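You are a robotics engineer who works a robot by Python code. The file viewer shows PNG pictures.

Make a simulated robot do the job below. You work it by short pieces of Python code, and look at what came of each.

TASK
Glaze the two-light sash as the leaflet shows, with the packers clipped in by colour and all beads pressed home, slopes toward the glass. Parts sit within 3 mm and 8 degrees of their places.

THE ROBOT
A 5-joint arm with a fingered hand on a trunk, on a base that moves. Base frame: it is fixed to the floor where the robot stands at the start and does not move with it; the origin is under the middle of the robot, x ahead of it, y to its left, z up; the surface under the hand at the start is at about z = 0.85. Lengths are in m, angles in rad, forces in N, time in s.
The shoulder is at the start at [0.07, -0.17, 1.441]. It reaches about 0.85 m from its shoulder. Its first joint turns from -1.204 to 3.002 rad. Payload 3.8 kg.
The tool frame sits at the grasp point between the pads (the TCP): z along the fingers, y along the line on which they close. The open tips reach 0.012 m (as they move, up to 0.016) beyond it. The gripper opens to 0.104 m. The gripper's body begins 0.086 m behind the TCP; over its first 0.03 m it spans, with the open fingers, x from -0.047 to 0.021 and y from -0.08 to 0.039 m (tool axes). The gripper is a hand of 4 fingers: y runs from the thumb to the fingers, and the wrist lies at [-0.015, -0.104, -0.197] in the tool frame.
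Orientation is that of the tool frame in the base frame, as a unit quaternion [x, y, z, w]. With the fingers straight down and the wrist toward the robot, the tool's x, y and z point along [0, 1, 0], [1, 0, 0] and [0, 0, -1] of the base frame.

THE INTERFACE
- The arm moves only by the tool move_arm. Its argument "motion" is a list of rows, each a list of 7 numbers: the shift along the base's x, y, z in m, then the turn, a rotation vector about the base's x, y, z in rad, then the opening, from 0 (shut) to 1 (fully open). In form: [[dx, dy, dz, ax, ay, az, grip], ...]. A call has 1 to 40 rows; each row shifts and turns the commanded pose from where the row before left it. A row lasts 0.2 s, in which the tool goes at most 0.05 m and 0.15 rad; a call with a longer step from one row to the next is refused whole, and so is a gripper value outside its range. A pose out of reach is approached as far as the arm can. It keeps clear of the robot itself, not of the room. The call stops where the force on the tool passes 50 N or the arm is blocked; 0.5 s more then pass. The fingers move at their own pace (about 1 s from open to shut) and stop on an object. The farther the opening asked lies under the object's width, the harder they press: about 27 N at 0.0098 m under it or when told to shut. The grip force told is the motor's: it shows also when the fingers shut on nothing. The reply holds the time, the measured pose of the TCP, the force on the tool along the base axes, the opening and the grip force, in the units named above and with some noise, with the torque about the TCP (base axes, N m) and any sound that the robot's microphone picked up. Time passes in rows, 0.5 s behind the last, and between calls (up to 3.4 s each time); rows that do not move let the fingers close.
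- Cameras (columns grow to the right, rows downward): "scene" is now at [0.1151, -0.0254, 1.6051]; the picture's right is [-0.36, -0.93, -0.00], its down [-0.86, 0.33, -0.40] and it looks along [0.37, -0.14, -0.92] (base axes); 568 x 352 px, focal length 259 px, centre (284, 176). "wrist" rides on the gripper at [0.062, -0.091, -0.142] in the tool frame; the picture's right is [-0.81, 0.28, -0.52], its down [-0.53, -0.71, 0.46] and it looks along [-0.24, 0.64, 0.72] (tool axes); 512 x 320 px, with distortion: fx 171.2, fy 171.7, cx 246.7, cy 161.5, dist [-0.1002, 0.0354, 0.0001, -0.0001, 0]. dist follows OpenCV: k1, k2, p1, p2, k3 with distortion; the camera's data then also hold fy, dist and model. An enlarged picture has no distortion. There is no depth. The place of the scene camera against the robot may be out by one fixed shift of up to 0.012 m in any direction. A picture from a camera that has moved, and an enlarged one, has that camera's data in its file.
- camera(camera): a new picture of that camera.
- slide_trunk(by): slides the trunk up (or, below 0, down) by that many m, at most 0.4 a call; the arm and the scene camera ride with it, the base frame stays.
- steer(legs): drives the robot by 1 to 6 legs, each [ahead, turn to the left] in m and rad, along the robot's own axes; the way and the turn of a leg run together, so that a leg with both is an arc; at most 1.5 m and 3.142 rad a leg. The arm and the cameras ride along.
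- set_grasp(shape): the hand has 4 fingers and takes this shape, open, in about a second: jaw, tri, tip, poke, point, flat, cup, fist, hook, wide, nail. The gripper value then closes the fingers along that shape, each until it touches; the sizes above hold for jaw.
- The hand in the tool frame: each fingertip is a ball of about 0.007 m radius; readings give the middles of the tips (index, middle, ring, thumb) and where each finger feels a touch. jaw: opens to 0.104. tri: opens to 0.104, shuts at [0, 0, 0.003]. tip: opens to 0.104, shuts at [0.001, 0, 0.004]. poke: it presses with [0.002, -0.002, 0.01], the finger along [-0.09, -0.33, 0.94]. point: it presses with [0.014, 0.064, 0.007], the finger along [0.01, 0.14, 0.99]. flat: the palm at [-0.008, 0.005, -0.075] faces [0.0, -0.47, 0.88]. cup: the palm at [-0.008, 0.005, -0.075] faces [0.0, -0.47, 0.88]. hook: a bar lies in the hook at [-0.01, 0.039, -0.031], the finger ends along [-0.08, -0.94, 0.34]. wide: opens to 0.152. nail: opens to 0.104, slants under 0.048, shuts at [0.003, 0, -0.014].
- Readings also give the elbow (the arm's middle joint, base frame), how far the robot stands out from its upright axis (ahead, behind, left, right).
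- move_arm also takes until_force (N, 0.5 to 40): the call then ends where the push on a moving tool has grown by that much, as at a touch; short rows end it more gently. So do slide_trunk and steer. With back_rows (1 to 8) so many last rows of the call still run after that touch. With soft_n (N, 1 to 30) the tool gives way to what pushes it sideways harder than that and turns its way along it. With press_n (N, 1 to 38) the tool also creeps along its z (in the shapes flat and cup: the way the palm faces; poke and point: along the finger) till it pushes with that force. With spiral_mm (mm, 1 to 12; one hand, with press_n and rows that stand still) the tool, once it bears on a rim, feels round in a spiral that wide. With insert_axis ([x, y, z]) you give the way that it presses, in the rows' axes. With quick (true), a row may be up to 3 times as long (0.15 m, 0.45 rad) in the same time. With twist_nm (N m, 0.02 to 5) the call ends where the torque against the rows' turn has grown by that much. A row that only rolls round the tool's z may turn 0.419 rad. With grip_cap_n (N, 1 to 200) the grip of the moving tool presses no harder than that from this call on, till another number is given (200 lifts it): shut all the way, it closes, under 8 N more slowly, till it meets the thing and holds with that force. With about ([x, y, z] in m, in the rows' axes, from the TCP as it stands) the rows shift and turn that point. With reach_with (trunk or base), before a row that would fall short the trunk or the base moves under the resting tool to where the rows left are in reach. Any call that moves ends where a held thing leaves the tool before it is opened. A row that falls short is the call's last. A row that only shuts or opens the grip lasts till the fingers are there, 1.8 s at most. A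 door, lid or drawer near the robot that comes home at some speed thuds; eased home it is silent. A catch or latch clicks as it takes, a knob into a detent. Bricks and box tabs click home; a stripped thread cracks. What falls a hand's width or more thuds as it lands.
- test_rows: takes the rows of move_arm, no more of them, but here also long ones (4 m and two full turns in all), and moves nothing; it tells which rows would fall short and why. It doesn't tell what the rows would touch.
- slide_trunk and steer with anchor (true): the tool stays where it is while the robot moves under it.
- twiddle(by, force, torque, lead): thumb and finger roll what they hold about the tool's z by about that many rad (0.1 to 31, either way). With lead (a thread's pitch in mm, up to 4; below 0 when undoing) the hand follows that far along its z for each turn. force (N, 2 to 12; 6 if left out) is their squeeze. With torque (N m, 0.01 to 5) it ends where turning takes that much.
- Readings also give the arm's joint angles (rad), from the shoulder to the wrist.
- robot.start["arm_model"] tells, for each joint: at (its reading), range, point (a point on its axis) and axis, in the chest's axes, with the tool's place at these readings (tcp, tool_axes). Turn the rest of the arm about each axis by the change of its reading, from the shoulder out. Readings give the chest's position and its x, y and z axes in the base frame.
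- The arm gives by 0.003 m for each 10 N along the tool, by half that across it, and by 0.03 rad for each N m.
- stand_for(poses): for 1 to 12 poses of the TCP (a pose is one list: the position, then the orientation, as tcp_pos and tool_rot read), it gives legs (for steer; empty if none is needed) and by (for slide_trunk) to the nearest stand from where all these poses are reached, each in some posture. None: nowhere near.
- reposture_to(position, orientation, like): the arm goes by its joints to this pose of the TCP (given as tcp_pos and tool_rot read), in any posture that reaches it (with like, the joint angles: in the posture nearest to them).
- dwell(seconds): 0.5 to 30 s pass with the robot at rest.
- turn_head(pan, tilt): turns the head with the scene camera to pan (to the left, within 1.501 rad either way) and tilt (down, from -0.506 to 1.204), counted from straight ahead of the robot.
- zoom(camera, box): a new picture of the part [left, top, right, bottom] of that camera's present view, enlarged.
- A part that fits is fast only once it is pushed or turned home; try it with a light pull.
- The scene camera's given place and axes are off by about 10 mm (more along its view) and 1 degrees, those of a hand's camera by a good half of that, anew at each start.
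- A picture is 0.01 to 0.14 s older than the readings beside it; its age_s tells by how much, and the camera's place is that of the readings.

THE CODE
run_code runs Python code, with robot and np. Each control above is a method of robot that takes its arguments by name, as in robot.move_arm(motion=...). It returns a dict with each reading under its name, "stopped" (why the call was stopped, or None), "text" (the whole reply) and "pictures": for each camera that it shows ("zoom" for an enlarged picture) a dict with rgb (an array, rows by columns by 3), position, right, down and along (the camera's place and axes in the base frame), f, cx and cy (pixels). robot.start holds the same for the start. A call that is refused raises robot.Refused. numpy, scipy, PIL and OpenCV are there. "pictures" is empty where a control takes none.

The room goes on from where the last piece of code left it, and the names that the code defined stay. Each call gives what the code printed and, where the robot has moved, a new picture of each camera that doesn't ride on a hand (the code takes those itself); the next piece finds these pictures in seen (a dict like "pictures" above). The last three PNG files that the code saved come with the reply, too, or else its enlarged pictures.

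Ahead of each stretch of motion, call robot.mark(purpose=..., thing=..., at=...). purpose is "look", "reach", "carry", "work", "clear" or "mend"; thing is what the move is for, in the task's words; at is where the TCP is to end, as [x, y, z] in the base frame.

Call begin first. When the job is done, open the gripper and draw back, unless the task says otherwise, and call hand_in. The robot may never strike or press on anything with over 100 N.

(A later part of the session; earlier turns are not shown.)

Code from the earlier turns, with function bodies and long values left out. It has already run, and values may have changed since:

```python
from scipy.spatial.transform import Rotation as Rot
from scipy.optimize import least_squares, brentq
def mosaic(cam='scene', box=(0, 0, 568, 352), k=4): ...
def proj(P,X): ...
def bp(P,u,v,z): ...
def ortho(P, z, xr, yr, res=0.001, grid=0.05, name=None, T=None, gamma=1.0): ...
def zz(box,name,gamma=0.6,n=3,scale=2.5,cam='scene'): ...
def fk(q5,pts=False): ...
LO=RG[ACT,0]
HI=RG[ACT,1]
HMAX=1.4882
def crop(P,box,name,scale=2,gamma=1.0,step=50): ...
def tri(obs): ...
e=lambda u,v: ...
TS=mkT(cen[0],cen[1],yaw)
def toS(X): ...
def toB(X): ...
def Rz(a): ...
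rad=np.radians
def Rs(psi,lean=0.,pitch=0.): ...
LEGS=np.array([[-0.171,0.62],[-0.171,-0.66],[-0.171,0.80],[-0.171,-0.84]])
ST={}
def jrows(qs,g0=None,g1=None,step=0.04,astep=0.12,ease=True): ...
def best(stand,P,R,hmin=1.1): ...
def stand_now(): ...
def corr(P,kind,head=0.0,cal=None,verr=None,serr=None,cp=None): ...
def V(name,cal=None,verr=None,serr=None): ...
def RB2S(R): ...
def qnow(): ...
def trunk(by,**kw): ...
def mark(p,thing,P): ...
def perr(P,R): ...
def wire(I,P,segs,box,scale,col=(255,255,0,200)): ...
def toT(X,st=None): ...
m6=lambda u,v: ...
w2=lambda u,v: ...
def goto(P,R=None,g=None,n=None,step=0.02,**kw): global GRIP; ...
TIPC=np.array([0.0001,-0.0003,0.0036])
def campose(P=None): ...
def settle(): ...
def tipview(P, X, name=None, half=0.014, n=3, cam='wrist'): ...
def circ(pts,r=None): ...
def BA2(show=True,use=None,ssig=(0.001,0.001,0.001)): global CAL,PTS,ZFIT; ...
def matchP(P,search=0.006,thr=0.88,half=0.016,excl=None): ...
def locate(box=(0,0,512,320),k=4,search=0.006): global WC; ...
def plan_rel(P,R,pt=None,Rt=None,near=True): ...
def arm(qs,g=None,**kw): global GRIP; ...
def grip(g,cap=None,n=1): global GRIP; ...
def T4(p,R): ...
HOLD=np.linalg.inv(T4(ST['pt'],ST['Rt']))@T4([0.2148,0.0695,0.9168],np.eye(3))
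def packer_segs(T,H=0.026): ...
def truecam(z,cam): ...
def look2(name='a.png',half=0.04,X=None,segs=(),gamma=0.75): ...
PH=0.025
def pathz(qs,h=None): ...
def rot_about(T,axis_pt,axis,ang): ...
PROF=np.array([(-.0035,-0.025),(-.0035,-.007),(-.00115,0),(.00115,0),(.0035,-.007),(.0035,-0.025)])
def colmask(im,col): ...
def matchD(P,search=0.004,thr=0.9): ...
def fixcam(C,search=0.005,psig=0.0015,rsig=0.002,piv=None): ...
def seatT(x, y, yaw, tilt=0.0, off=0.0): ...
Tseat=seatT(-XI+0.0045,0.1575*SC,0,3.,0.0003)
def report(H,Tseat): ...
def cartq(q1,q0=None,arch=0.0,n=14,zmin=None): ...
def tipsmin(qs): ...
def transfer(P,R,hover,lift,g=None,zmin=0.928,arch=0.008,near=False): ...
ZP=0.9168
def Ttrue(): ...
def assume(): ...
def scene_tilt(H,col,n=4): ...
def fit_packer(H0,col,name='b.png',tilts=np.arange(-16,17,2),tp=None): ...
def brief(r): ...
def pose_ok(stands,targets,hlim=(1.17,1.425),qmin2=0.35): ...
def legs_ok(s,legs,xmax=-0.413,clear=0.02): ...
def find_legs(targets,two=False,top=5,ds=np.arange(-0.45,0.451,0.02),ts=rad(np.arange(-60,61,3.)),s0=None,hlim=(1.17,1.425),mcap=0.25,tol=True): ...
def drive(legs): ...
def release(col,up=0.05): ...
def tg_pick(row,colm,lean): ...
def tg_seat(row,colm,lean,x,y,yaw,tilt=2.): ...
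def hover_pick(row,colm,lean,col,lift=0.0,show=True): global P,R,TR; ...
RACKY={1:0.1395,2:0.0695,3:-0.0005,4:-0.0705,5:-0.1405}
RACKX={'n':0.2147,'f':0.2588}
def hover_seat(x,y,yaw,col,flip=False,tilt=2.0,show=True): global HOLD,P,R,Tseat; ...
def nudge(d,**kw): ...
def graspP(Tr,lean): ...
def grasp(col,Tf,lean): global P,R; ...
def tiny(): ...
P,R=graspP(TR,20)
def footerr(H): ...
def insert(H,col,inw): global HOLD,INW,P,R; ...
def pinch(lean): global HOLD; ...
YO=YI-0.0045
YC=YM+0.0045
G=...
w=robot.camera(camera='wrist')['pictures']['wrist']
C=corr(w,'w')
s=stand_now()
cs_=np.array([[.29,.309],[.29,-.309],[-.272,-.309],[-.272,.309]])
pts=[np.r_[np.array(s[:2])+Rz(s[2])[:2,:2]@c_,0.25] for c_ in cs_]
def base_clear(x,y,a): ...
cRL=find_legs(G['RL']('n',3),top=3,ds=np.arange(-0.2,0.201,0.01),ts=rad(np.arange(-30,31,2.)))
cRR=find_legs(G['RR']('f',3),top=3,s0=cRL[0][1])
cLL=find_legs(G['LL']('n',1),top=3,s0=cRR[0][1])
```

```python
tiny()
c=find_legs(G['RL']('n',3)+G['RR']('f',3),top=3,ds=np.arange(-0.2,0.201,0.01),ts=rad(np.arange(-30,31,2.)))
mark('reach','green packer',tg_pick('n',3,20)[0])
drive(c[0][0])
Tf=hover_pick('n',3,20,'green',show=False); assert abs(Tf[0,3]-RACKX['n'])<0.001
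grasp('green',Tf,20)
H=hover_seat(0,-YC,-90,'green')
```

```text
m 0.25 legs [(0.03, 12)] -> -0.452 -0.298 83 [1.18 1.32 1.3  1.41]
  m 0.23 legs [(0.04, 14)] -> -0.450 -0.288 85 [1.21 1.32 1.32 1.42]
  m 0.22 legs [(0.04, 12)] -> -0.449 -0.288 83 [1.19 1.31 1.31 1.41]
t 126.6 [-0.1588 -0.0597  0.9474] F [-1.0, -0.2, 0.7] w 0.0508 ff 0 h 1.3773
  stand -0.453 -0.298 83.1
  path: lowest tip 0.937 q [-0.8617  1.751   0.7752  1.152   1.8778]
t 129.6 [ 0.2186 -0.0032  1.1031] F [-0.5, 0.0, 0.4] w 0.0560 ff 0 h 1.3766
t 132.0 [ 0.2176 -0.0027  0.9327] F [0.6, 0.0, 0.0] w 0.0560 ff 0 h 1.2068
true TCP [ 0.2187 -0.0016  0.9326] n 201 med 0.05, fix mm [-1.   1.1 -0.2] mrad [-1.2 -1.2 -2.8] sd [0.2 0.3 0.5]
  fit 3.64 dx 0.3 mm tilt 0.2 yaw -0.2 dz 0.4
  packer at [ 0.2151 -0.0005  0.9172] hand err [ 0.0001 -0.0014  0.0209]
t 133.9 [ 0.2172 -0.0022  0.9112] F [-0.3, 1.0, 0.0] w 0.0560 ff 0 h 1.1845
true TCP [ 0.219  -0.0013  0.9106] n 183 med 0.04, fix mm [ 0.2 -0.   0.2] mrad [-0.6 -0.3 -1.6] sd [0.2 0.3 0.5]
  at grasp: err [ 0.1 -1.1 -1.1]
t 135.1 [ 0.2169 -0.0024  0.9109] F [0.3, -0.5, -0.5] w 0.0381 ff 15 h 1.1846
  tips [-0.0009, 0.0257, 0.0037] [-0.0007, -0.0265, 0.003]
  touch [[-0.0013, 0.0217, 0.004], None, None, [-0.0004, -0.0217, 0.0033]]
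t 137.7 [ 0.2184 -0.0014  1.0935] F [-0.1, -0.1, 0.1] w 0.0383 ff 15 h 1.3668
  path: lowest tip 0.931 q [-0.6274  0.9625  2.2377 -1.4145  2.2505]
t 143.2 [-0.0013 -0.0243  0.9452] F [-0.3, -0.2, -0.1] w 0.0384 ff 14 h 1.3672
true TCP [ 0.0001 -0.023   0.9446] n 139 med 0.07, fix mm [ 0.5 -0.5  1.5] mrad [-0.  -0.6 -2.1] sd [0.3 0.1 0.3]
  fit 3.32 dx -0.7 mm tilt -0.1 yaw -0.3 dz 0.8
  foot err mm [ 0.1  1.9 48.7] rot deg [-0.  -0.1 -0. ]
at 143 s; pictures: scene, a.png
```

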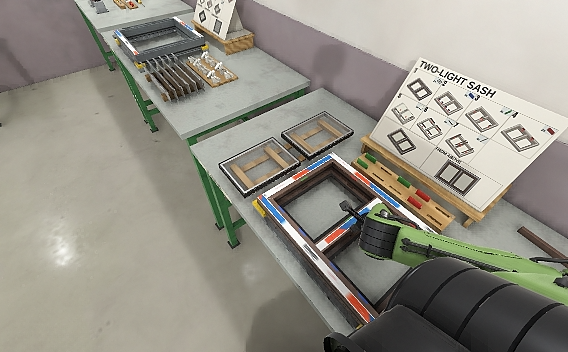

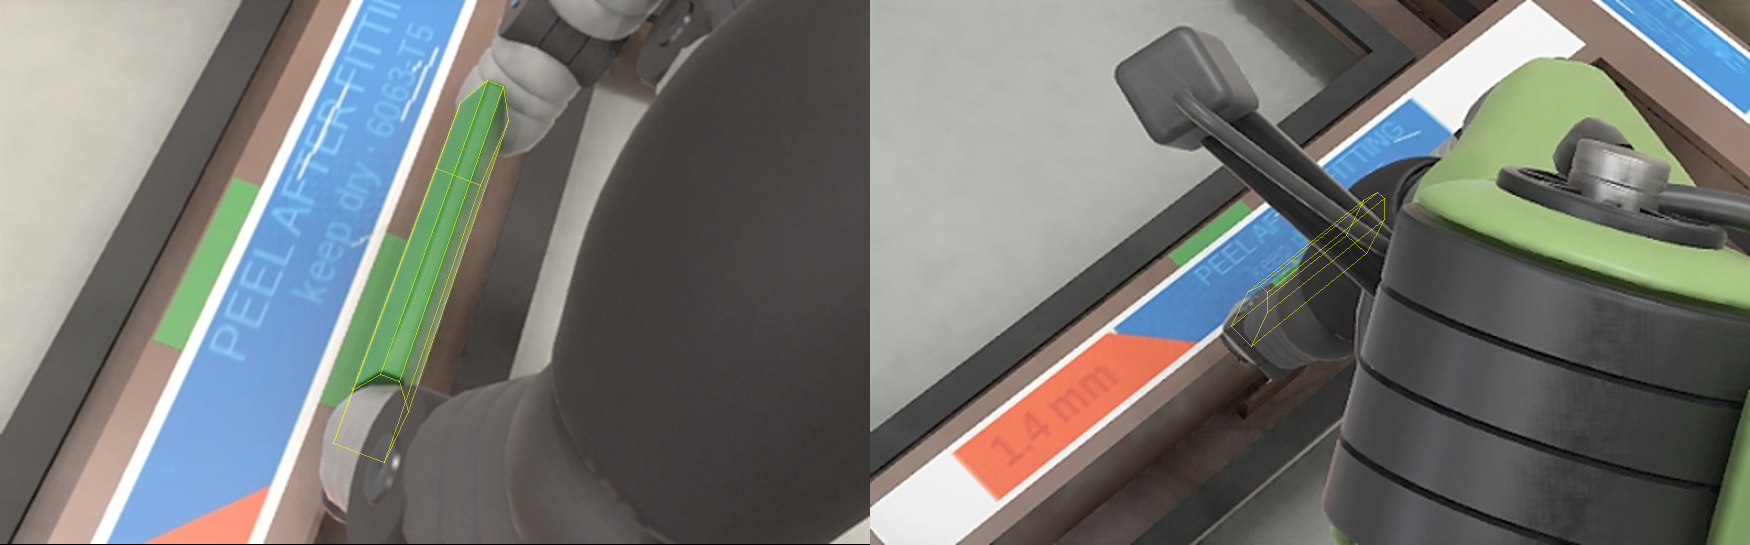

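```python
tiny(); hd=insert(H,'green',[0,-1,0]); print(hd)
look2(X=Tseat[:3,3],segs=packer_segs(Tseat,PH),half=0.04);
```

```text
t 143.6 [-0.001  -0.0277  0.9466] F [-1.3, 0.5, 0.4] w 0.0384 ff 14 h 1.3672
true TCP [ 0.0006 -0.0259  0.9455] n 142 med 0.07, fix mm [-0.9  0.1 -0.1] mrad [-0.2 -0.1 -0.9] sd [0.3 0.1 0.3]
  foot err mm [ 0.6 -0.9 49.6] rot deg [ 0.  -0.1  0.1]
t 146.6 [-0.0003 -0.0277  0.9083] F [0.3, 0.6, -0.1] w 0.0384 ff 14 h 1.3298
true TCP [ 0.0006 -0.0255  0.9073] n 138 med 0.06, fix mm [-0.3  0.4 -0.6] mrad [-0.2 -0.1 -0.7] sd [0.3 0.1 0.3]
  foot err mm [ 0.6 -0.5 11.5] rot deg [ 0.1 -0.1 -0. ]
  nudge turns by 0.04 deg
t 147.4 [-0.0004 -0.0272  0.9081] F [0.2, 0.8, -0.8] w 0.0384 ff 15 h 1.3299
t 148.8 [-0.0006 -0.0272  0.896 ] F [0.9, 0.1, 7.7] w 0.0386 ff 15 h 1.3156 snap
  foot err mm [-1.1 -0.4  0.4] rot deg [ 0.1  0.1 -0.3]
snap
at 149 s; pictures: scene, a.png
```

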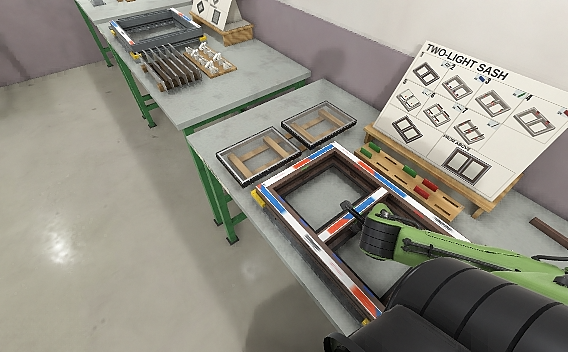

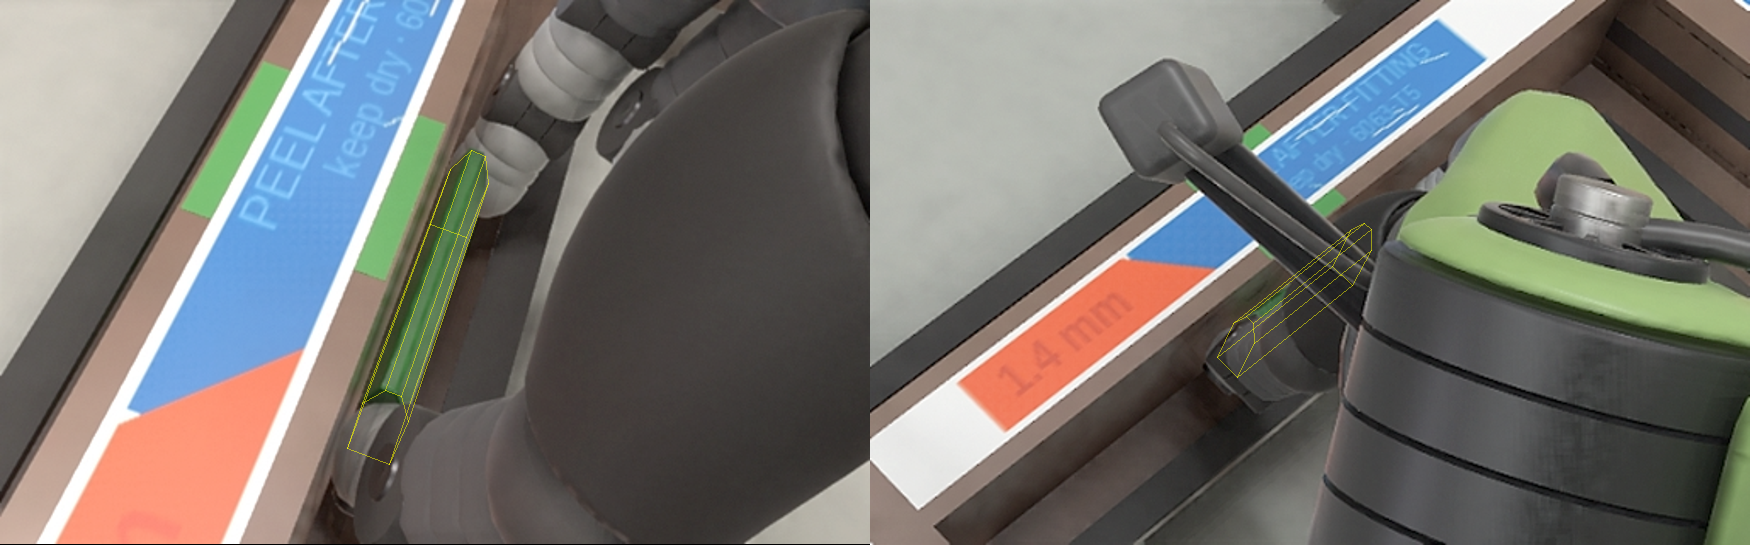

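```python
tiny(); release('green packer')
def hover_pick(row,colm,lean,col,lift=0.0,show=True):
    global TR,P,R,PROF
    TR=T4([RACKX[row],RACKY[colm],ZP],np.eye(3)); P,R=graspP(TR,lean)
    mark('reach',col+' packer',P); assume()
    transfer(P,R,0.02,lift,g=0.55,zmin=0.921); locate((0,0,360,320))
    H=np.linalg.inv(Ttrue())@TR; keep=PROF.copy(); PROF[[0,5],1]=-0.0193
    try: Tf=Ttrue()@fit_packer(H,col,name=None,tp=(0,0.5))
    finally: PROF=keep
    print('  packer at',Tf[:3,3],'hand err',ST['pt']-P)
    if show: look2(X=TR[:3,3],segs=packer_segs(TR,0.0193),half=0.04)
    return Tf
OFFP=0.0023
Tf=hover_pick('f',3,-15,'green')
```

```text
t 151.1 [-0.0012 -0.0265  0.8964] F [0.9, 0.0, -1.4] w 0.0490 ff 0 h 1.3162
  tips [-0.0003, 0.0315, 0.0039] [0.0006, -0.0329, 0.002]
t 152.3 [-0.0014 -0.0262  0.9462] F [-0.9, 0.0, -0.3] w 0.0490 ff 0 h 1.3661
  path: lowest tip 0.934 q [-0.9074  1.6529  1.1812  0.2559  1.3971]
t 157.0 [0.2554 0.001  0.9758] F [0.2, -1.2, 0.1] w 0.0576 ff 0 h 1.3640
t 158.1 [0.2553 0.0015 0.9359] F [-0.1, -0.5, 0.2] w 0.0576 ff 0 h 1.3263
true TCP [0.2567 0.0022 0.9357] n 77 med 0.06, fix mm [-0.5 -0.9  0. ] mrad [-0.5  0.1 -3.5] sd [0.1 0.4 0.5]
  fit 3.39 dx -1.5 mm tilt 0.2 yaw -0.2 dz 1.8
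  packer at [ 0.2573 -0.0005  0.9186] hand err [0.001  0.0024 0.0239]
at 158 s; pictures: scene, a.png
```

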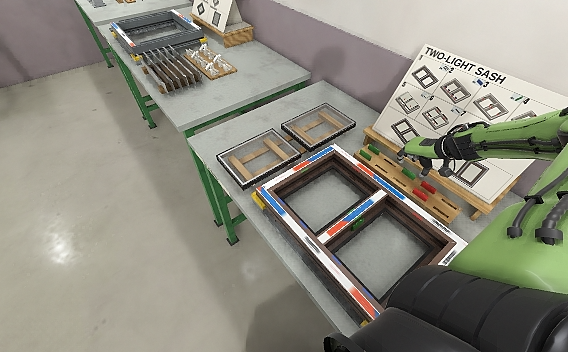

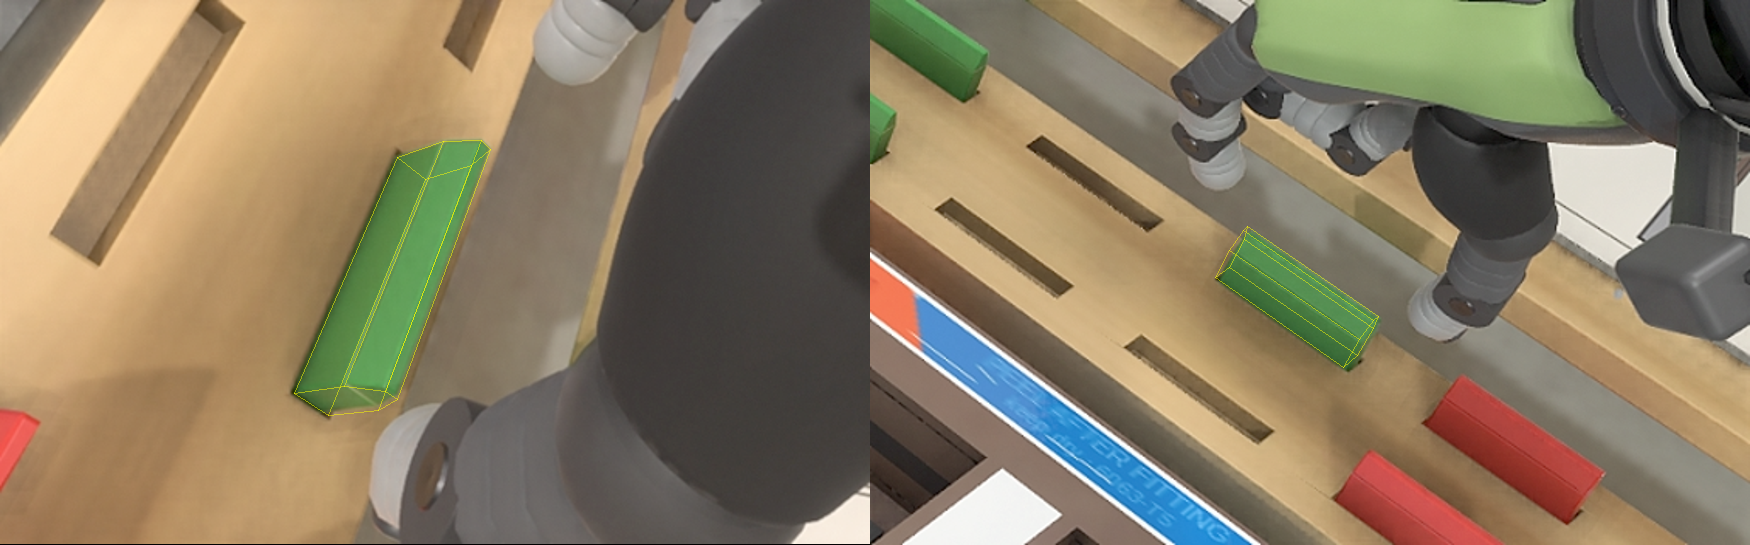

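```python
tiny(); Tf=TR.copy(); Tf[0,3]=0.2586
grasp('green',Tf,-15)
H=hover_seat(0,-YO,90,'green',flip=True); report(HOLD,Tseat);
```

```text
t 158.8 [ 0.2519 -0.0023  0.9343] F [0.3, 0.0, 0.4] w 0.0576 ff 0 h 1.3292
t 160.6 [ 0.2545 -0.0016  0.9115] F [0.5, -0.4, 0.5] w 0.0576 ff 0 h 1.3069
true TCP [ 0.2547 -0.001   0.9114] n 72 med 0.05, fix mm [ 0.4 -0.8 -0.6] mrad [-0.3  0.  -1.6] sd [0.1 0.4 0.5]
  at grasp: err [-0.8 -0.8 -0.5]
  nudge turns by 0.27 deg
t 161.2 [ 0.254  -0.001   0.9122] F [-1.2, -0.3, -1.1] w 0.0576 ff 0 h 1.3047
true TCP [ 0.2553 -0.0003  0.9109] n 71 med 0.06, fix mm [-0.6 -0.1 -1.5] mrad [-0.5 -0.1 -2.6] sd [0.1 0.4 0.6]
  at grasp: err [-0.2 -0.1 -0.9]
t 162.3 [ 0.254  -0.0011  0.9123] F [0.7, 0.4, 0.0] w 0.0389 ff 15 h 1.3049
  tips [-0.0003, 0.0253, 0.0042] [0.0001, -0.0284, 0.0029]
  touch [[0.0, 0.0221, 0.0034], None, None, [0.0007, -0.0216, 0.0023]]
t 164.4 [ 0.2537 -0.0007  1.0718] F [-0.6, 0.6, 0.2] w 0.0373 ff 15 h 1.4667
  path: lowest tip 0.937 q [-0.6842  0.7288  2.0403 -1.6715  1.7318]
t 169.1 [-0.     -0.1953  0.947 ] F [0.0, 0.3, -1.0] w 0.0371 ff 15 h 1.4654
true TCP [ 0.002  -0.1943  0.9469] n 73 med 0.06, fix mm [ 0.2  0.6 -0.9] mrad [ 0.3 -0.  -1. ] sd [0.6 0.3 0.3]
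  fit 4.63 dx -0.9 mm tilt 1.2 yaw 0.2 dz 1.1
  foot err mm [ 2.4  1.7 51. ] rot deg [0.2 0.9 0.5]
  foot err mm [ 2.4  0.5 49.9] rot deg [ 0.2 -0.4  0.3]
at 169 s; pictures: scene, a.png
```

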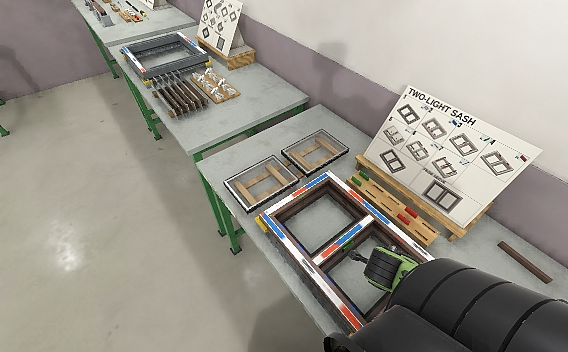

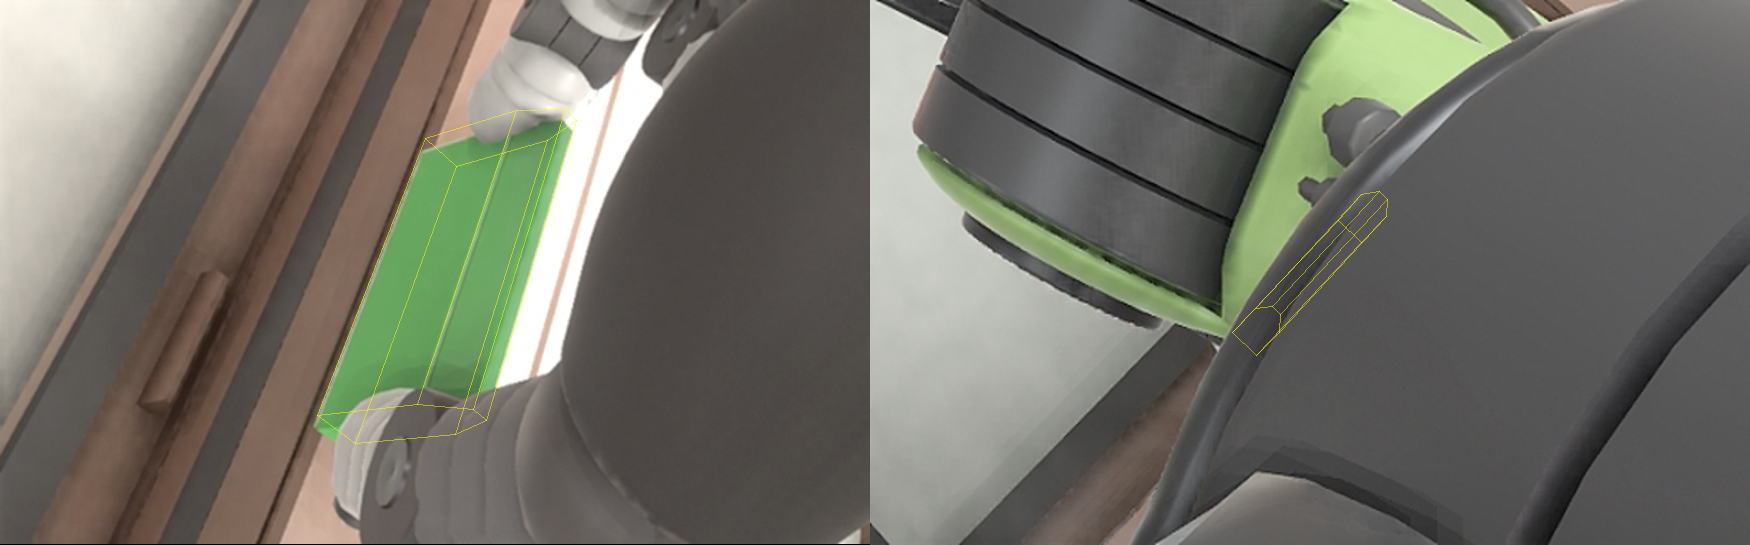

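```python
tiny(); print(ST.get('touch')); Tp=Ttrue()@HOLD
cw=truecam(tipview(None,toB(Tp[:3,3]-[0,0,.012]),cam='wrist',half=0.03,n=2),'wrist'); wire(crop(cw,(0,0,999,999),None,1.7,0.8,0),cw,packer_segs(Tp,PH),(0,0),1.7,col=(255,255,0,130)).save('b.png')
hd=insert(HOLD,'green',[0,1,0]); print(hd)
def look1(name='a.png',half=0.04,X=None,segs=(),gamma=0.75,cam='wrist',s=1.7):
    X=ST['p'] if X is None else toB(X); C=truecam(tipview(None,X,cam=cam,half=half,n=2),cam)
    wire(crop(C,(0,0,999,999),None,s,gamma,0),C,segs,(0,0),s,col=(255,255,0,130)).save(name); return C
look1(X=Tseat[:3,3],segs=packer_segs(Tseat,PH));
```

```text
[[0.0003, 0.0213, 0.0045], None, None, [-0.0002, -0.0219, 0.0023]]
t 170.2 [ 0.0001 -0.1958  0.9472] F [0.3, -1.0, 0.1] w 0.0371 ff 14 h 1.4654
true TCP [ 0.0001 -0.1941  0.9455] n 72 med 0.06, fix mm [-1.   1.  -1.5] mrad [-0.1  0.4 -0.2] sd [0.6 0.3 0.3]
  foot err mm [ 0.4  0.8 48.5] rot deg [-0.1  0.   0.3]
t 173.1 [-0.0013 -0.1952  0.9094] F [0.4, -0.1, -0.6] w 0.0371 ff 15 h 1.4306
true TCP [ 0.0008 -0.1942  0.9079] n 46 med 0.05, fix mm [ 0.7  0.9 -0.4] mrad [ 0.1 -0.3 -0.3] sd [1.2 0.7 0.5]
  foot err mm [ 1.   0.7 10.9] rot deg [-0.2  0.   0.3]
  nudge turns by 0.09 deg
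t 174.1 [-0.0033 -0.1962  0.9099] F [0.2, -0.2, -1.3] w 0.0371 ff 15 h 1.4306
t 175.4 [-0.0023 -0.1953  0.8971] F [2.7, 1.0, 3.9] w 0.0367 ff 15 h 1.4175 snap
  foot err mm [ 0.1  0.  -0.3] rot deg [-0.2  0.   0.3]
snap
at 175 s; pictures: scene, b.png, a.png
```

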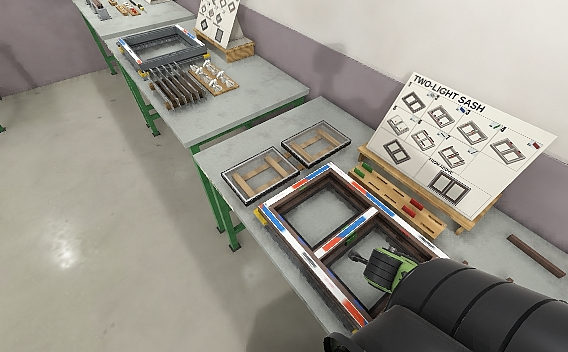

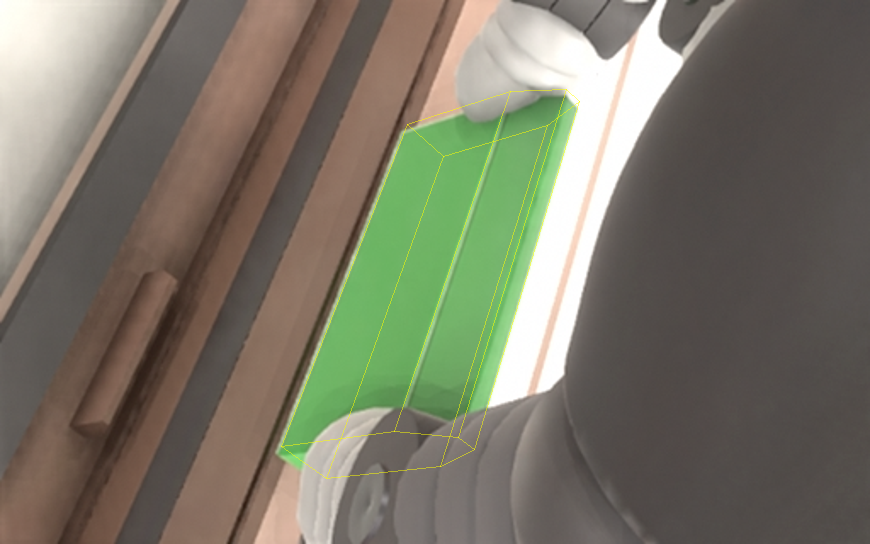

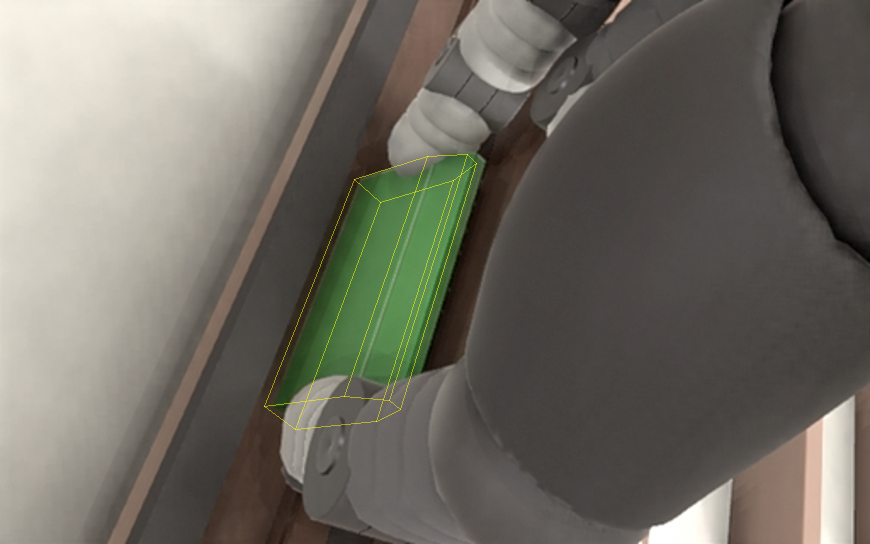

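```python
tiny(); release('green packer')
c=find_legs(G['LL']('n',1)+G['LR']('f',1),top=3,ds=np.arange(-0.1,0.301,0.01),ts=rad(np.arange(-30,31,2.)))
mark('reach','green packer',tg_pick('n',1,20)[0])
drive(c[0][0])
Tf=hover_pick('n',1,20,'green',show=False); assert abs(Tf[0,3]-RACKX['n'])<0.001
grasp('green',Tf,20)
H=hover_seat(0,YO,-90,'green')
```

```text
t 177.6 [-0.0023 -0.1954  0.8969] F [-0.2, -0.7, 0.2] w 0.0506 ff 0 h 1.4176
  tips [0.0001, 0.0333, 0.0044] [0.0002, -0.0326, 0.0025]
t 178.8 [-0.0017 -0.1952  0.9472] F [0.3, 0.6, 0.2] w 0.0510 ff 0 h 1.4670
  m 0.24 legs [(0.18, 4)] -> -0.436 -0.118 87 [1.27 1.32 1.37 1.41]
  m 0.23 legs [(0.19, 4)] -> -0.435 -0.108 87 [1.27 1.32 1.38 1.42]
  m 0.23 legs [(0.2, 4)] -> -0.434 -0.098 87 [1.28 1.32 1.38 1.42]
t 180.8 [0.0055 0.0194 0.9476] F [0.0, -0.2, 0.5] w 0.0510 ff 0 h 1.4672
  stand -0.436 -0.112 87.0
  path: lowest tip 0.936 q [-0.919   1.5429  0.808   1.073   1.7161]
t 186.1 [0.2163 0.1392 1.1055] F [0.4, 0.3, -0.4] w 0.0557 ff 0 h 1.4667
t 188.6 [0.2144 0.139  0.9346] F [-0.2, -0.8, -0.2] w 0.0557 ff 0 h 1.2954
true TCP [0.2167 0.1406 0.9334] n 109 med 0.06, fix mm [ 0.9 -0.2  0.5] mrad [-0.1  0.1 -0.4] sd [0.2 0.4 0.5]
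  fit 3.84 dx 0.6 mm tilt -0.0 yaw 0.1 dz 0.5
  packer at [0.2153 0.1395 0.9173] hand err [-0.0016  0.0008  0.0218]
t 189.3 [0.2193 0.1379 0.9366] F [0.0, -0.1, -1.0] w 0.0557 ff 0 h 1.2953
t 191.6 [0.2183 0.1396 0.912 ] F [0.2, -0.4, 0.3] w 0.0557 ff 0 h 1.2693
true TCP [0.2194 0.1395 0.9115] n 99 med 0.06, fix mm [ 0.4 -0.3 -0.5] mrad [-0.3 -0.9 -0.5] sd [0.2 0.4 0.5]
  at grasp: err [ 0.5 -0.3 -0.2]
t 192.7 [0.2186 0.1394 0.9117] F [-0.5, 1.0, 0.3] w 0.0387 ff 15 h 1.2693
  tips [0.0006, 0.026, 0.0044] [0.0009, -0.0267, 0.0032]
  touch [[0.0009, 0.022, 0.0038], None, None, [0.0016, -0.022, 0.0031]]
t 194.3 [0.2178 0.1382 1.008 ] F [0.3, 0.0, -0.1] w 0.0386 ff 15 h 1.3652
  path: lowest tip 0.901 q [-0.5686  0.9165  2.2289 -1.4852  2.2363]
Traceback (most recent call last):
  File "code81", line 8, in <module>
    H=hover_seat(0,YO,-90,'green')
  File "code64", line 8, in hover_seat
    transfer(P,R,0.048,0.042,zmin=0.925,arch=0.01); locate((0,0,360,320))
    ~~~~~~~~^^^^^^^^^^^^^^^^^^^^^^^^^^^^^^^^^^^^^^
  File "code56", line 19, in transfer
    qs=cartq(q,arch=arch); zm=tipsmin(qs); print('  path: lowest tip %.3f'%zm,'q',q); assert zm>zmin
                                                                                             ^^^^^^^
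AssertionError
at 194 s; pictures: scene, a.png
```

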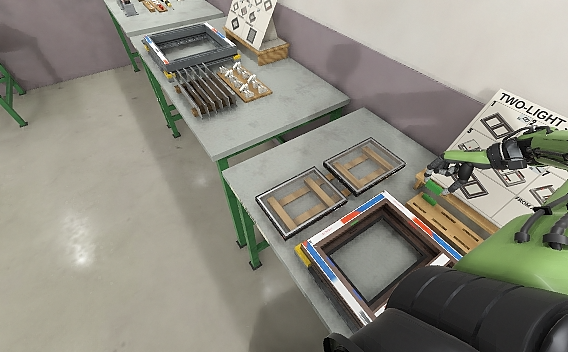

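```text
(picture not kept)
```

```python
HANDPTS=np.array([[0,.04,.012],[0,-.04,.012],[-.04,.035,-.015],[-.04,-.02,-.015],[.075,-.1,-.125],[-.047,-.06,-.1],[.024,-.06,-.06]])
EXTRA=np.zeros((0,3))
def lowz(q,h=None):
    p,R=fk(q); return ((p+np.r_[HANDPTS,EXTRA]@R.T)@ST['cR'].T)[:,2].min()+(ST['cp'][2] if h is None else h)
def cartq(q1,q0=None,arch=0.0,n=10,zmin=0.93,wR=0.12,h=None,wxy=0.5):
    from scipy.spatial.transform import Slerp
    q0=ST['q'] if q0 is None else q0; (p0,Ra),(p1,Rb)=fk(q0),fk(q1); s=np.linspace(0,1,n+1)
    Rr=Slerp([0,1],Rot.from_matrix([Ra,Rb]))(s).as_matrix(); pr=p0+np.outer(s,p1-p0); pr[:,2]+=arch*np.sin(np.pi*s)
    zl=np.minimum(zmin+0.004+arch*np.sin(np.pi*s),np.minimum(lowz(q0,h)+0.12*s,lowz(q1,h)+0.12*(1-s)))
    def res(x):
        Q=np.r_[q0[None],x.reshape(-1,5),q1[None]]; F=[fk(q) for q in Q]; Pp=np.array([f[0] for f in F]); r=[]
        for i in range(1,n):
            p,R=F[i]; z=((p+np.r_[HANDPTS,EXTRA]@R.T)@ST['cR'].T)[:,2]+(ST['cp'][2] if h is None else h)
            r+=[(p-pr[i])*[wxy,wxy,0.5],wR*(R[:,2]-Rr[i][:,2])*2,0.3*wR*(R[:,1]-Rr[i][:,1]),30*np.minimum(z-zl[i],0)]
        return np.concatenate(r+[0.12*np.diff(Q,2,axis=0).ravel(),1.5*np.diff(Pp,2,axis=0).ravel()])
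    x0=np.clip(q0+np.outer(s[1:-1],q1-q0),LO+0.031,HI-0.031).ravel()
    from scipy.sparse import lil_matrix
    x=least_squares(res,x0,bounds=(np.tile(LO+0.03,n-1),np.tile(HI-0.03,n-1)),max_nfev=40).x
    return list(x.reshape(-1,5))+[q1]
def tipsmin(qs):
    _,QQ=jrows([ST['q']]+list(qs),step=0.02,ease=False); return min(lowz(q) for q in QQ)
def pathinfo(qs):
    _,QQ=jrows([ST['q']]+list(qs),ease=False); F=[fk(q) for q in QQ]
    return 'rows %d, lowest %.3f, highest TCP %.3f, most tilt %.0f deg'%(len(QQ),tipsmin(qs),max(f[0][2] for f in F)+ST['cp'][2],max(np.degrees(np.arccos(-f[1][2,2])) for f in F))
def transfer(P,R,hover,lift,g=None,zmin=0.928,arch=0.008,near=False,**kw):
    q,dh=plan_rel(P,R,near=near); up=max(lift,dh+hover); h1=ST['cp'][2]+dh
    assert ST['cp'][2]+up<HMAX
    qs=cartq(q,arch=arch,zmin=zmin,h=ST['cp'][2]+up,**kw); zm=tipsmin(qs)+up; print('  path:',pathinfo(qs),'+%.3f'%up); assert zm>zmin-0.003
    if abs(up)>0.003: trunk(up)
    arm(qs,g=g)
    d=h1+hover-ST['cp'][2]
    if abs(d)>0.004: trunk(d)
def hover_seat(x,y,yaw,col,flip=False,tilt=2.0,show=True,lift=0.042):
    global Tseat,P,R,HOLD,EXTRA
    Tseat=seatT(x,y,yaw,tilt,0.0002)@T4([0,0,0],Rz(np.pi if flip else 0)); Tt=Tseat@np.linalg.inv(HOLD); P=Tt[:3,3]; R=Tt[:3,:3]
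    mark('carry',col+' packer',P); EXTRA=np.array([(HOLD@[0,a,-PH,1])[:3] for a in (-.022,.022)])
    try: transfer(P,R,0.048,lift,zmin=0.924,arch=0.012)
    finally: EXTRA=np.zeros((0,3))
    locate((0,0,360,320))
    st=scene_tilt(HOLD,col); tp=(0,1.0) if st is None or st[1]<0.3 or abs(st[0])>12 else (st[0],0.8/st[1])
    H=fit_packer(HOLD,col,name=None,tp=tp)
    if flip: H=HOLD
    Tp=report(H,Tseat)
    if show: look1(X=Tp[:3,3]-[0,0,.012],segs=packer_segs(Tp,PH),half=0.03)
    return H
tiny(); assume()
H=hover_seat(0,YO,-90,'green',lift=0)
```

```text
path: rows 15, lowest 0.927, highest TCP 1.008, most tilt 23 deg +0.000
t 196.8 [0.0818 0.2757 0.9565] F [-0.5, -0.2, 0.6] w 0.0277 ff 0 h 1.3647 stopped in row 11: the held thing left the tool; the command
true TCP [0.0838 0.2761 0.9577] n 30 med 0.04, fix mm [-0.3  0.7 -0.1] mrad [ 0.1  0.1 -0.3] sd [0.6 0.2 0.9]
  fit 0.97 dx -1.1 mm tilt 0.2 yaw 3.3 dz 0.1
  foot err mm [81.4 82.5 60.2] rot deg [ 3.   0.2 41.8]
at 197 s; pictures: scene, a.png
```

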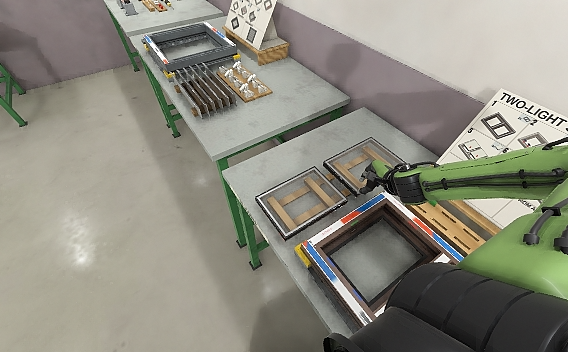

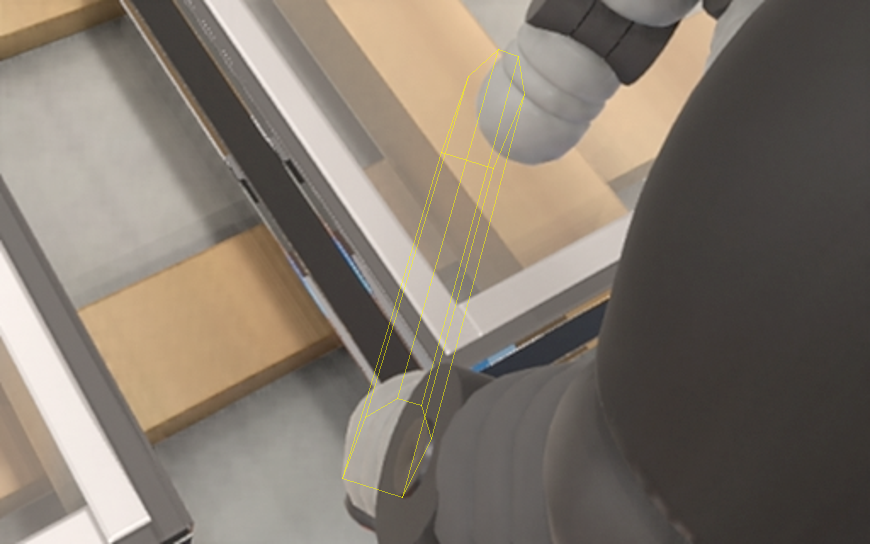

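```python
print(ST['text'][:700])
M8=mosaic(box=(213,88,568,352),k=4); C8=corr(M8,'s',ST['th']); crop(C8,(0,0,1704,1056),'a.png',0.9,0.85,100)
crop(WC,(0,0,1500,1300),'b.png',0.7,0.85,100)
```

```text
time_s: 196.8
tcp_pos: [0.5155, 0.117, 0.9565]
tool_rot: [0.514, 0.838, 0.123, -0.136]
contact_force: [-0.5, -0.2, 0.6]
torque: [0.02, 0.01, 0.04]
gripper_width: 0.0277
finger_force: 0.1
shape: tip
fingertips: [[-0.0004, 0.0215, 0.0031], [-0.008, -0.0029, -0.0491], [-0.0248, -0.0075, -0.0559], [0.0006, -0.0229, 0.003]]
joint angles: [-0.82, 1.539, 0.0, 1.829, 0.0, -0.565, 2.377]
elbow: [0.4403, -0.2087, 1.3375]
joints allow a turn about the tool's z of: [0.0, 0.0]
trunk travel left (down, up): [-0.817, 0.123]
robot x, y, heading: [-0.071, -0.1518, 1.304]
stands out: [0.447, 0.272, 0.309, 0.57]
chest position: [-0.0716, -0.1534, 1.3647]
chest axes: [[0.262, 0.9651, -0.0012], [-0.9651, 0.262,
at 197 s; pictures: a.png, b.png
```

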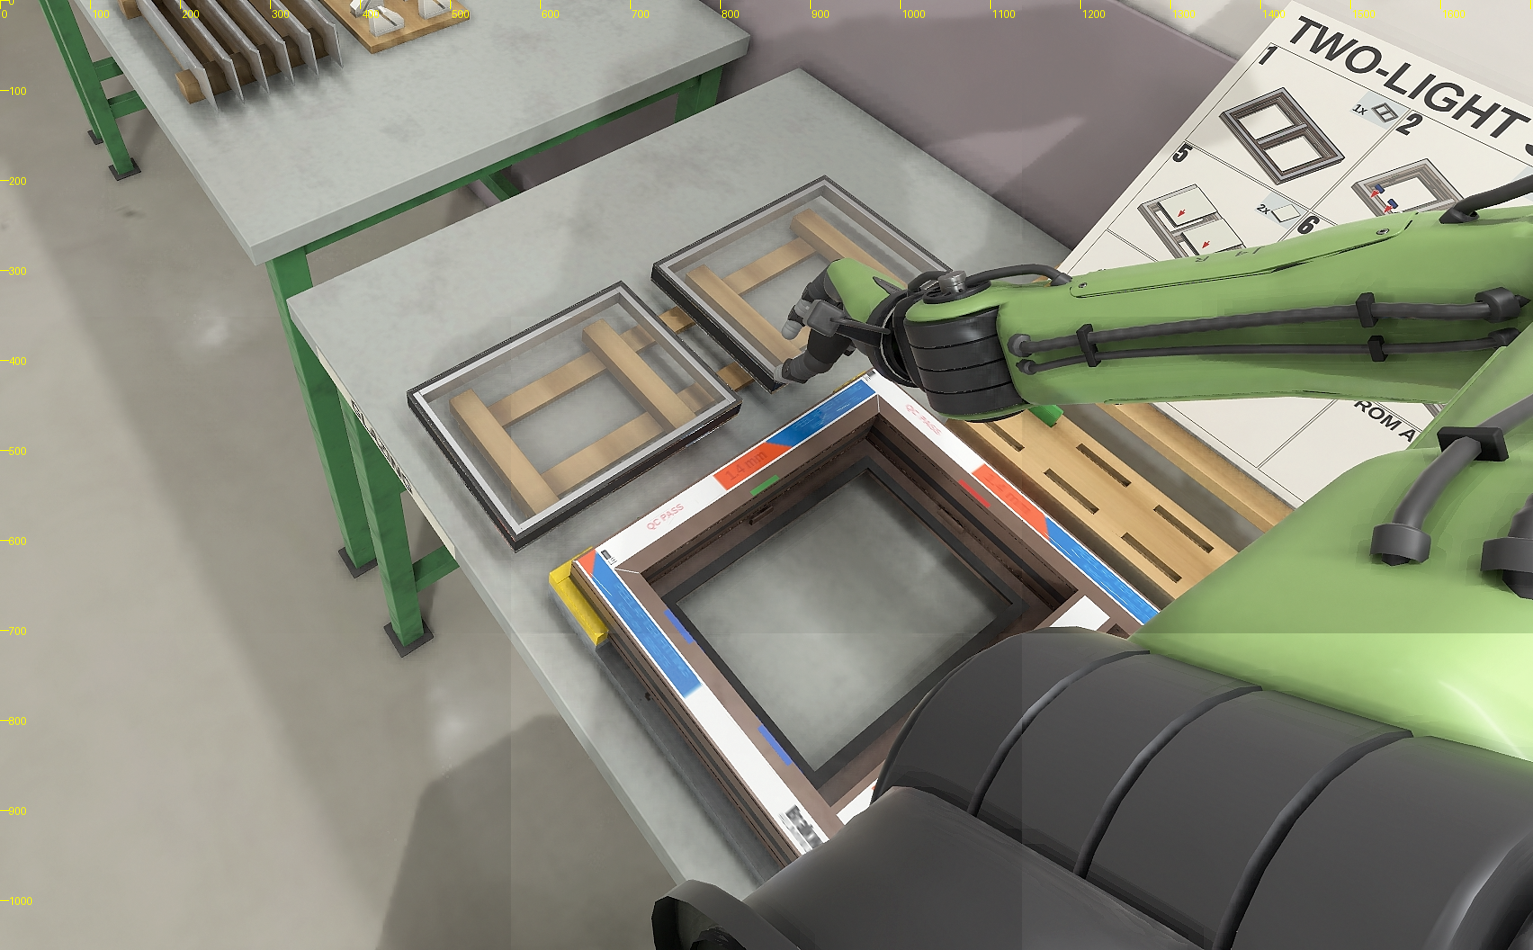

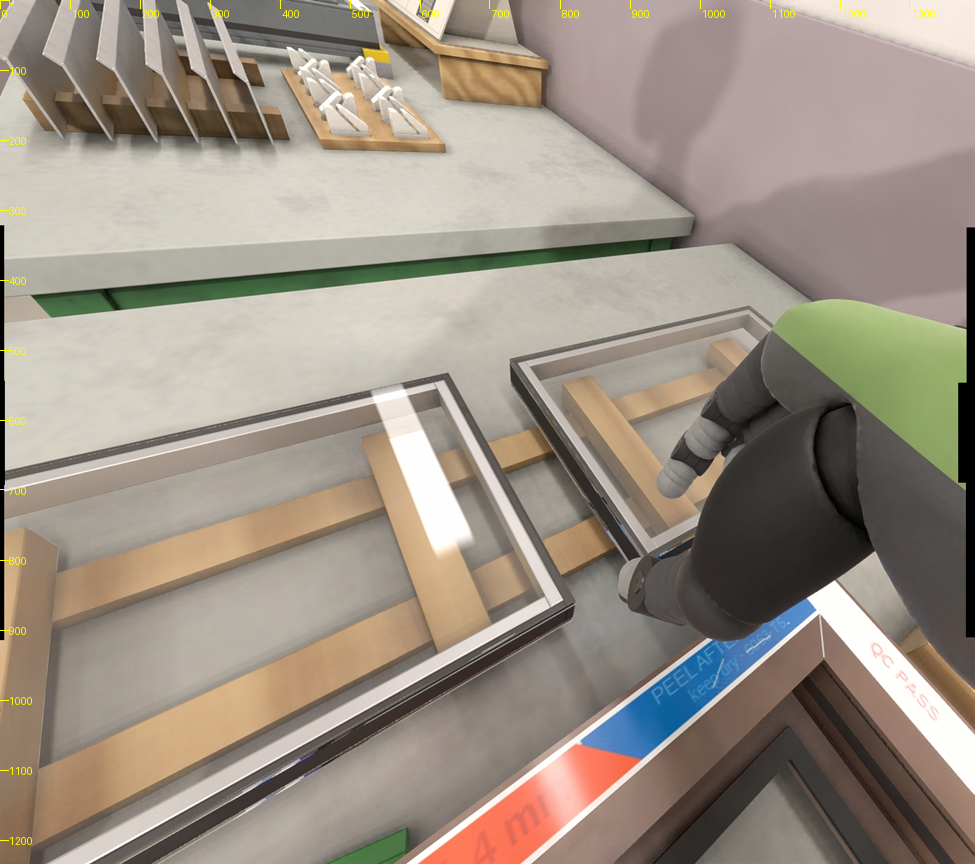

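```python
z=zz([70,260,166,320],None,n=3,cam='wrist'); Cz=truecam(z,'wrist'); crop(Cz,(0,0,999,999),'b.png',2,0.7,50)
C5=V('M5'); C2=V('M2'); C4=V('M4')
# pane top corners, from three stored views
pc={'N_nr':[(C5,(185,596)),(C2,e(697,779)),(C4,(925,634))],'N_nl':[(C5,(76,452)),(C2,e(510,740)),(C4,(865,489))],'N_fl':[(C5,(294,329)),(C2,e(613,511)),(C4,(1075,420))],'N_fr':[(C5,(411,446)),(C2,e(779,544)),(C4,(1148,560))],
'F_nr':[(C5,(443,426)),(C2,e(791,507)),(C4,(1183,545))],'F_nl':[(C5,(326,310)),(C2,e(628,480)),(C4,(1105,409))],'F_fl':[(C5,(501,212)),(C2,e(706,305)),(C4,(1298,347))],'F_fr':[(C5,(625,304)),(C2,e(850,330)),(C4,(1389,472))]}
for k,v in pc.items(): X,er=tri(v); print(k,toS(X),np.abs(er).max())
ortho(WC,0.857,(-0.12,0.2),(0.2,0.36),res=0.0004,grid=0.02,name='a.png',T=TS,gamma=0.7);
```

```text
N_nr [-0.1768  0.295   0.8701] 4.0
N_nl [-0.1838  0.4538  0.9   ] 2.0
N_fl [0.054  0.4526 0.9019] 1.3
N_fr [0.0554 0.2841 0.896 ] 2.6
F_nr [0.1034 0.2891 0.8827] 4.4
F_nl [0.0924 0.4532 0.9014] 1.3
F_fl [0.3327 0.4528 0.901 ] 0.3
F_fr [0.337  0.2848 0.8975] 1.1
at 197 s; pictures: b.png, a.png
```

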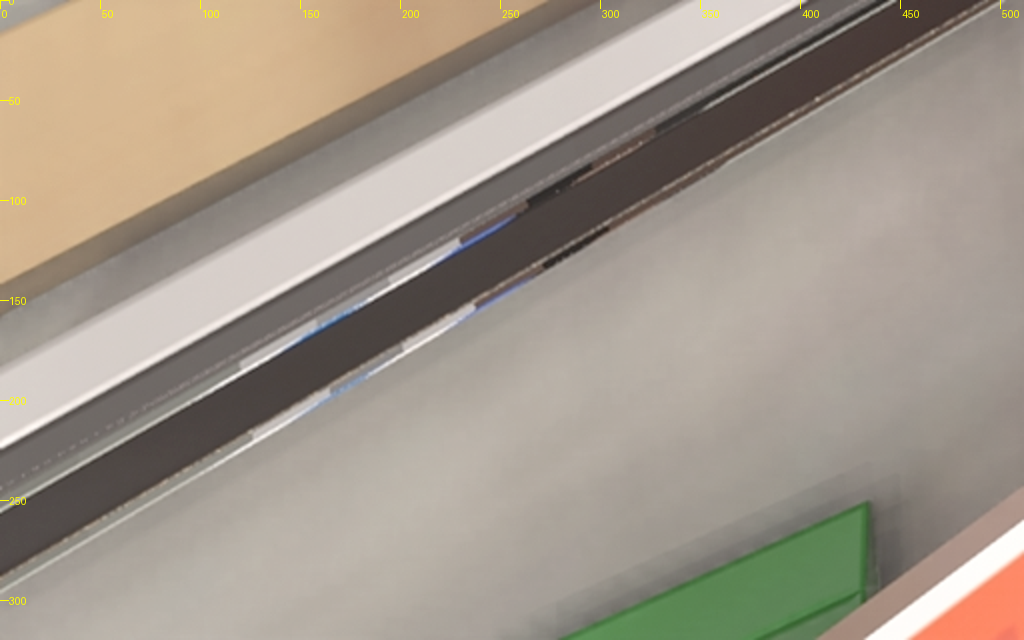

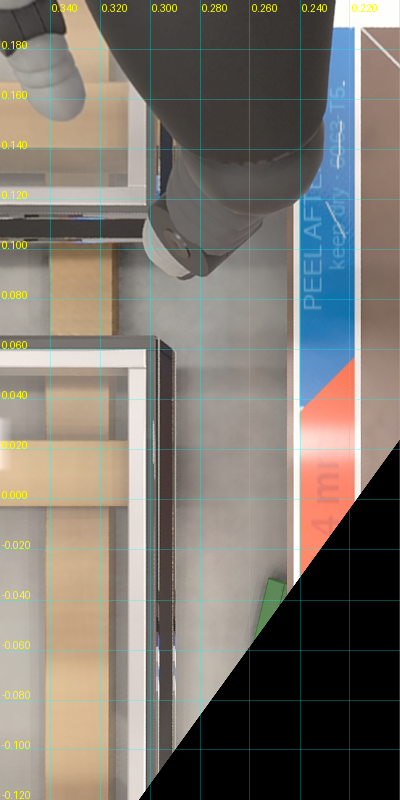

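```python
tiny()
def handspheres(yi=0.032,yt=0.033):
    ch=[[(0,yi,.004,.0073),(-.001,yi+.007,-.0096,.009),(.003,yi+.013,-.024,.0095),(.012,.035,-.07,.012)],
        [(0,-yt,.003,.008),(-.0015,-yt-.007,-.018,.011),(0,-.042,-.048,.013),(.002,-.03,-.072,.02)],
        [(-.008,.002,-.035,.009),(-.012,.0316,-.031,.0095),(-.012,.035,-.07,.012)],
        [(-.027,0,-.04,.009),(-.031,.03,-.035,.0095),(-.036,.035,-.075,.012)],
        [(.066,-.098,-.15,.024),(.02,-.09,-.17,.012)],[(-.015,-.05,-.125,.036),(-.015,-.104,-.197,.048)]]
    S=[];nm=[]
    for c,n in zip(ch,('index','thumb','middle','ring','camera','wrist')):
        c=np.array(c)
        for a,b in zip(c,c[1:]): S+=list(np.linspace(a,b,5)); nm+=[n]*5
    for x in (-.035,.009):
        for y in (-.06,-.02,.027): S.append([x,y,-.098,.012]); nm.append('palm')
    return np.array(S),nm
OBST={'sashL':([-.164,.2036,.866],[.164,.2385,.918]),'sashR':([-.164,-.2385,.866],[.164,-.2036,.918]),'sashN':([-.164,-.2385,.866],[-.1287,.2385,.918]),'sashF':([.1287,-.2385,.866],[.164,.2385,.918]),'mull':([-.13,-.015,.866],[.13,.015,.918]),
'paneN':([-.184,.2835,.881],[.055,.453,.901]),'paneF':([.093,.2835,.881],[.333,.453,.901]),'rack':([.197,-.175,.85],[.28,.175,.8975]),'table':([-.213,-.7,.8],[.52,.655,.85])}
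def clearance(P,R,yi=0.032,yt=0.033,skip=(),obst=None):
    S,nm=handspheres(yi,yt); X=np.array(P)+S[:,:3]@R.T; out={}
    for k,(lo,hi) in (obst or OBST).items():
        if k in skip: continue
        d=np.linalg.norm(np.maximum(np.maximum(np.array(lo)-X,X-np.array(hi)),0),axis=1)-S[:,3]; i=np.argmin(d)
        if d[i]<0.02: out[k]='%s %.1f'%(nm[i],d[i]*1000)
    return out
s=stand_now()
for psi in (180,167,0,-13):
  for lean in ((0,10,15,20) if psi>90 else (-20,-30,-40)):
    R=Rs(psi,lean); P=np.array([-0.055,0.255,0.8575])-R@TIPC; b=best(s,P,R,hmin=1.0)
    print(psi,lean,None if b is None else (round(b[0],3),np.round(b[1],2)),clearance(P,R,skip=('table',)))
```

```text
180 0 (np.float64(1.226), array([-1.05,  2.19,  1.6 ,  0.8 ,  0.74])) {'sashL': 'index -4.3', 'paneN': 'ring -9.5'}
180 10 (np.float64(1.206), array([-1.08,  2.29,  1.5 ,  0.98,  0.9 ])) {'sashL': 'index 6.6', 'paneN': 'ring -10.1'}
180 15 (np.float64(1.193), array([-1.09,  2.33,  1.45,  1.08,  0.97])) {'sashL': 'thumb 10.0', 'paneN': 'ring -10.1'}
180 20 (np.float64(1.178), array([-1.11,  2.37,  1.39,  1.18,  1.03])) {'sashL': 'thumb 10.5', 'paneN': 'ring -10.7'}
167 0 (np.float64(1.231), array([-1.  ,  2.09,  1.67,  0.66,  0.89])) {'sashL': 'thumb -8.3', 'paneN': 'ring -9.5'}
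167 10 (np.float64(1.206), array([-1.02,  2.19,  1.56,  0.87,  1.05])) {'sashL': 'thumb 1.6', 'paneN': 'ring -10.1'}
167 15 (np.float64(1.188), array([-1.02,  2.23,  1.51,  0.98,  1.13])) {'sashL': 'thumb 2.3', 'paneN': 'middle -10.1'}
167 20 (np.float64(1.168), array([-1.02,  2.27,  1.46,  1.1 ,  1.2 ])) {'sashL': 'thumb 2.8', 'paneN': 'ring -10.7'}
0 -20 None {'sashL': 'ring -9.0', 'paneN': 'index -6.2'}
0 -30 None {'sashL': 'ring -0.6', 'paneN': 'index -10.8'}
0 -40 None {'sashL': 'ring 8.0', 'paneN': 'thumb -14.4'}
-13 -20 None {'sashL': 'ring -10.1', 'paneN': 'thumb -7.6'}
-13 -30 None {'sashL': 'ring -7.3', 'paneN': 'thumb -12.5'}
-13 -40 None {'sashL': 'ring 1.1', 'paneN': 'thumb -14.4'}
at 197 s; pictures: a.png
```

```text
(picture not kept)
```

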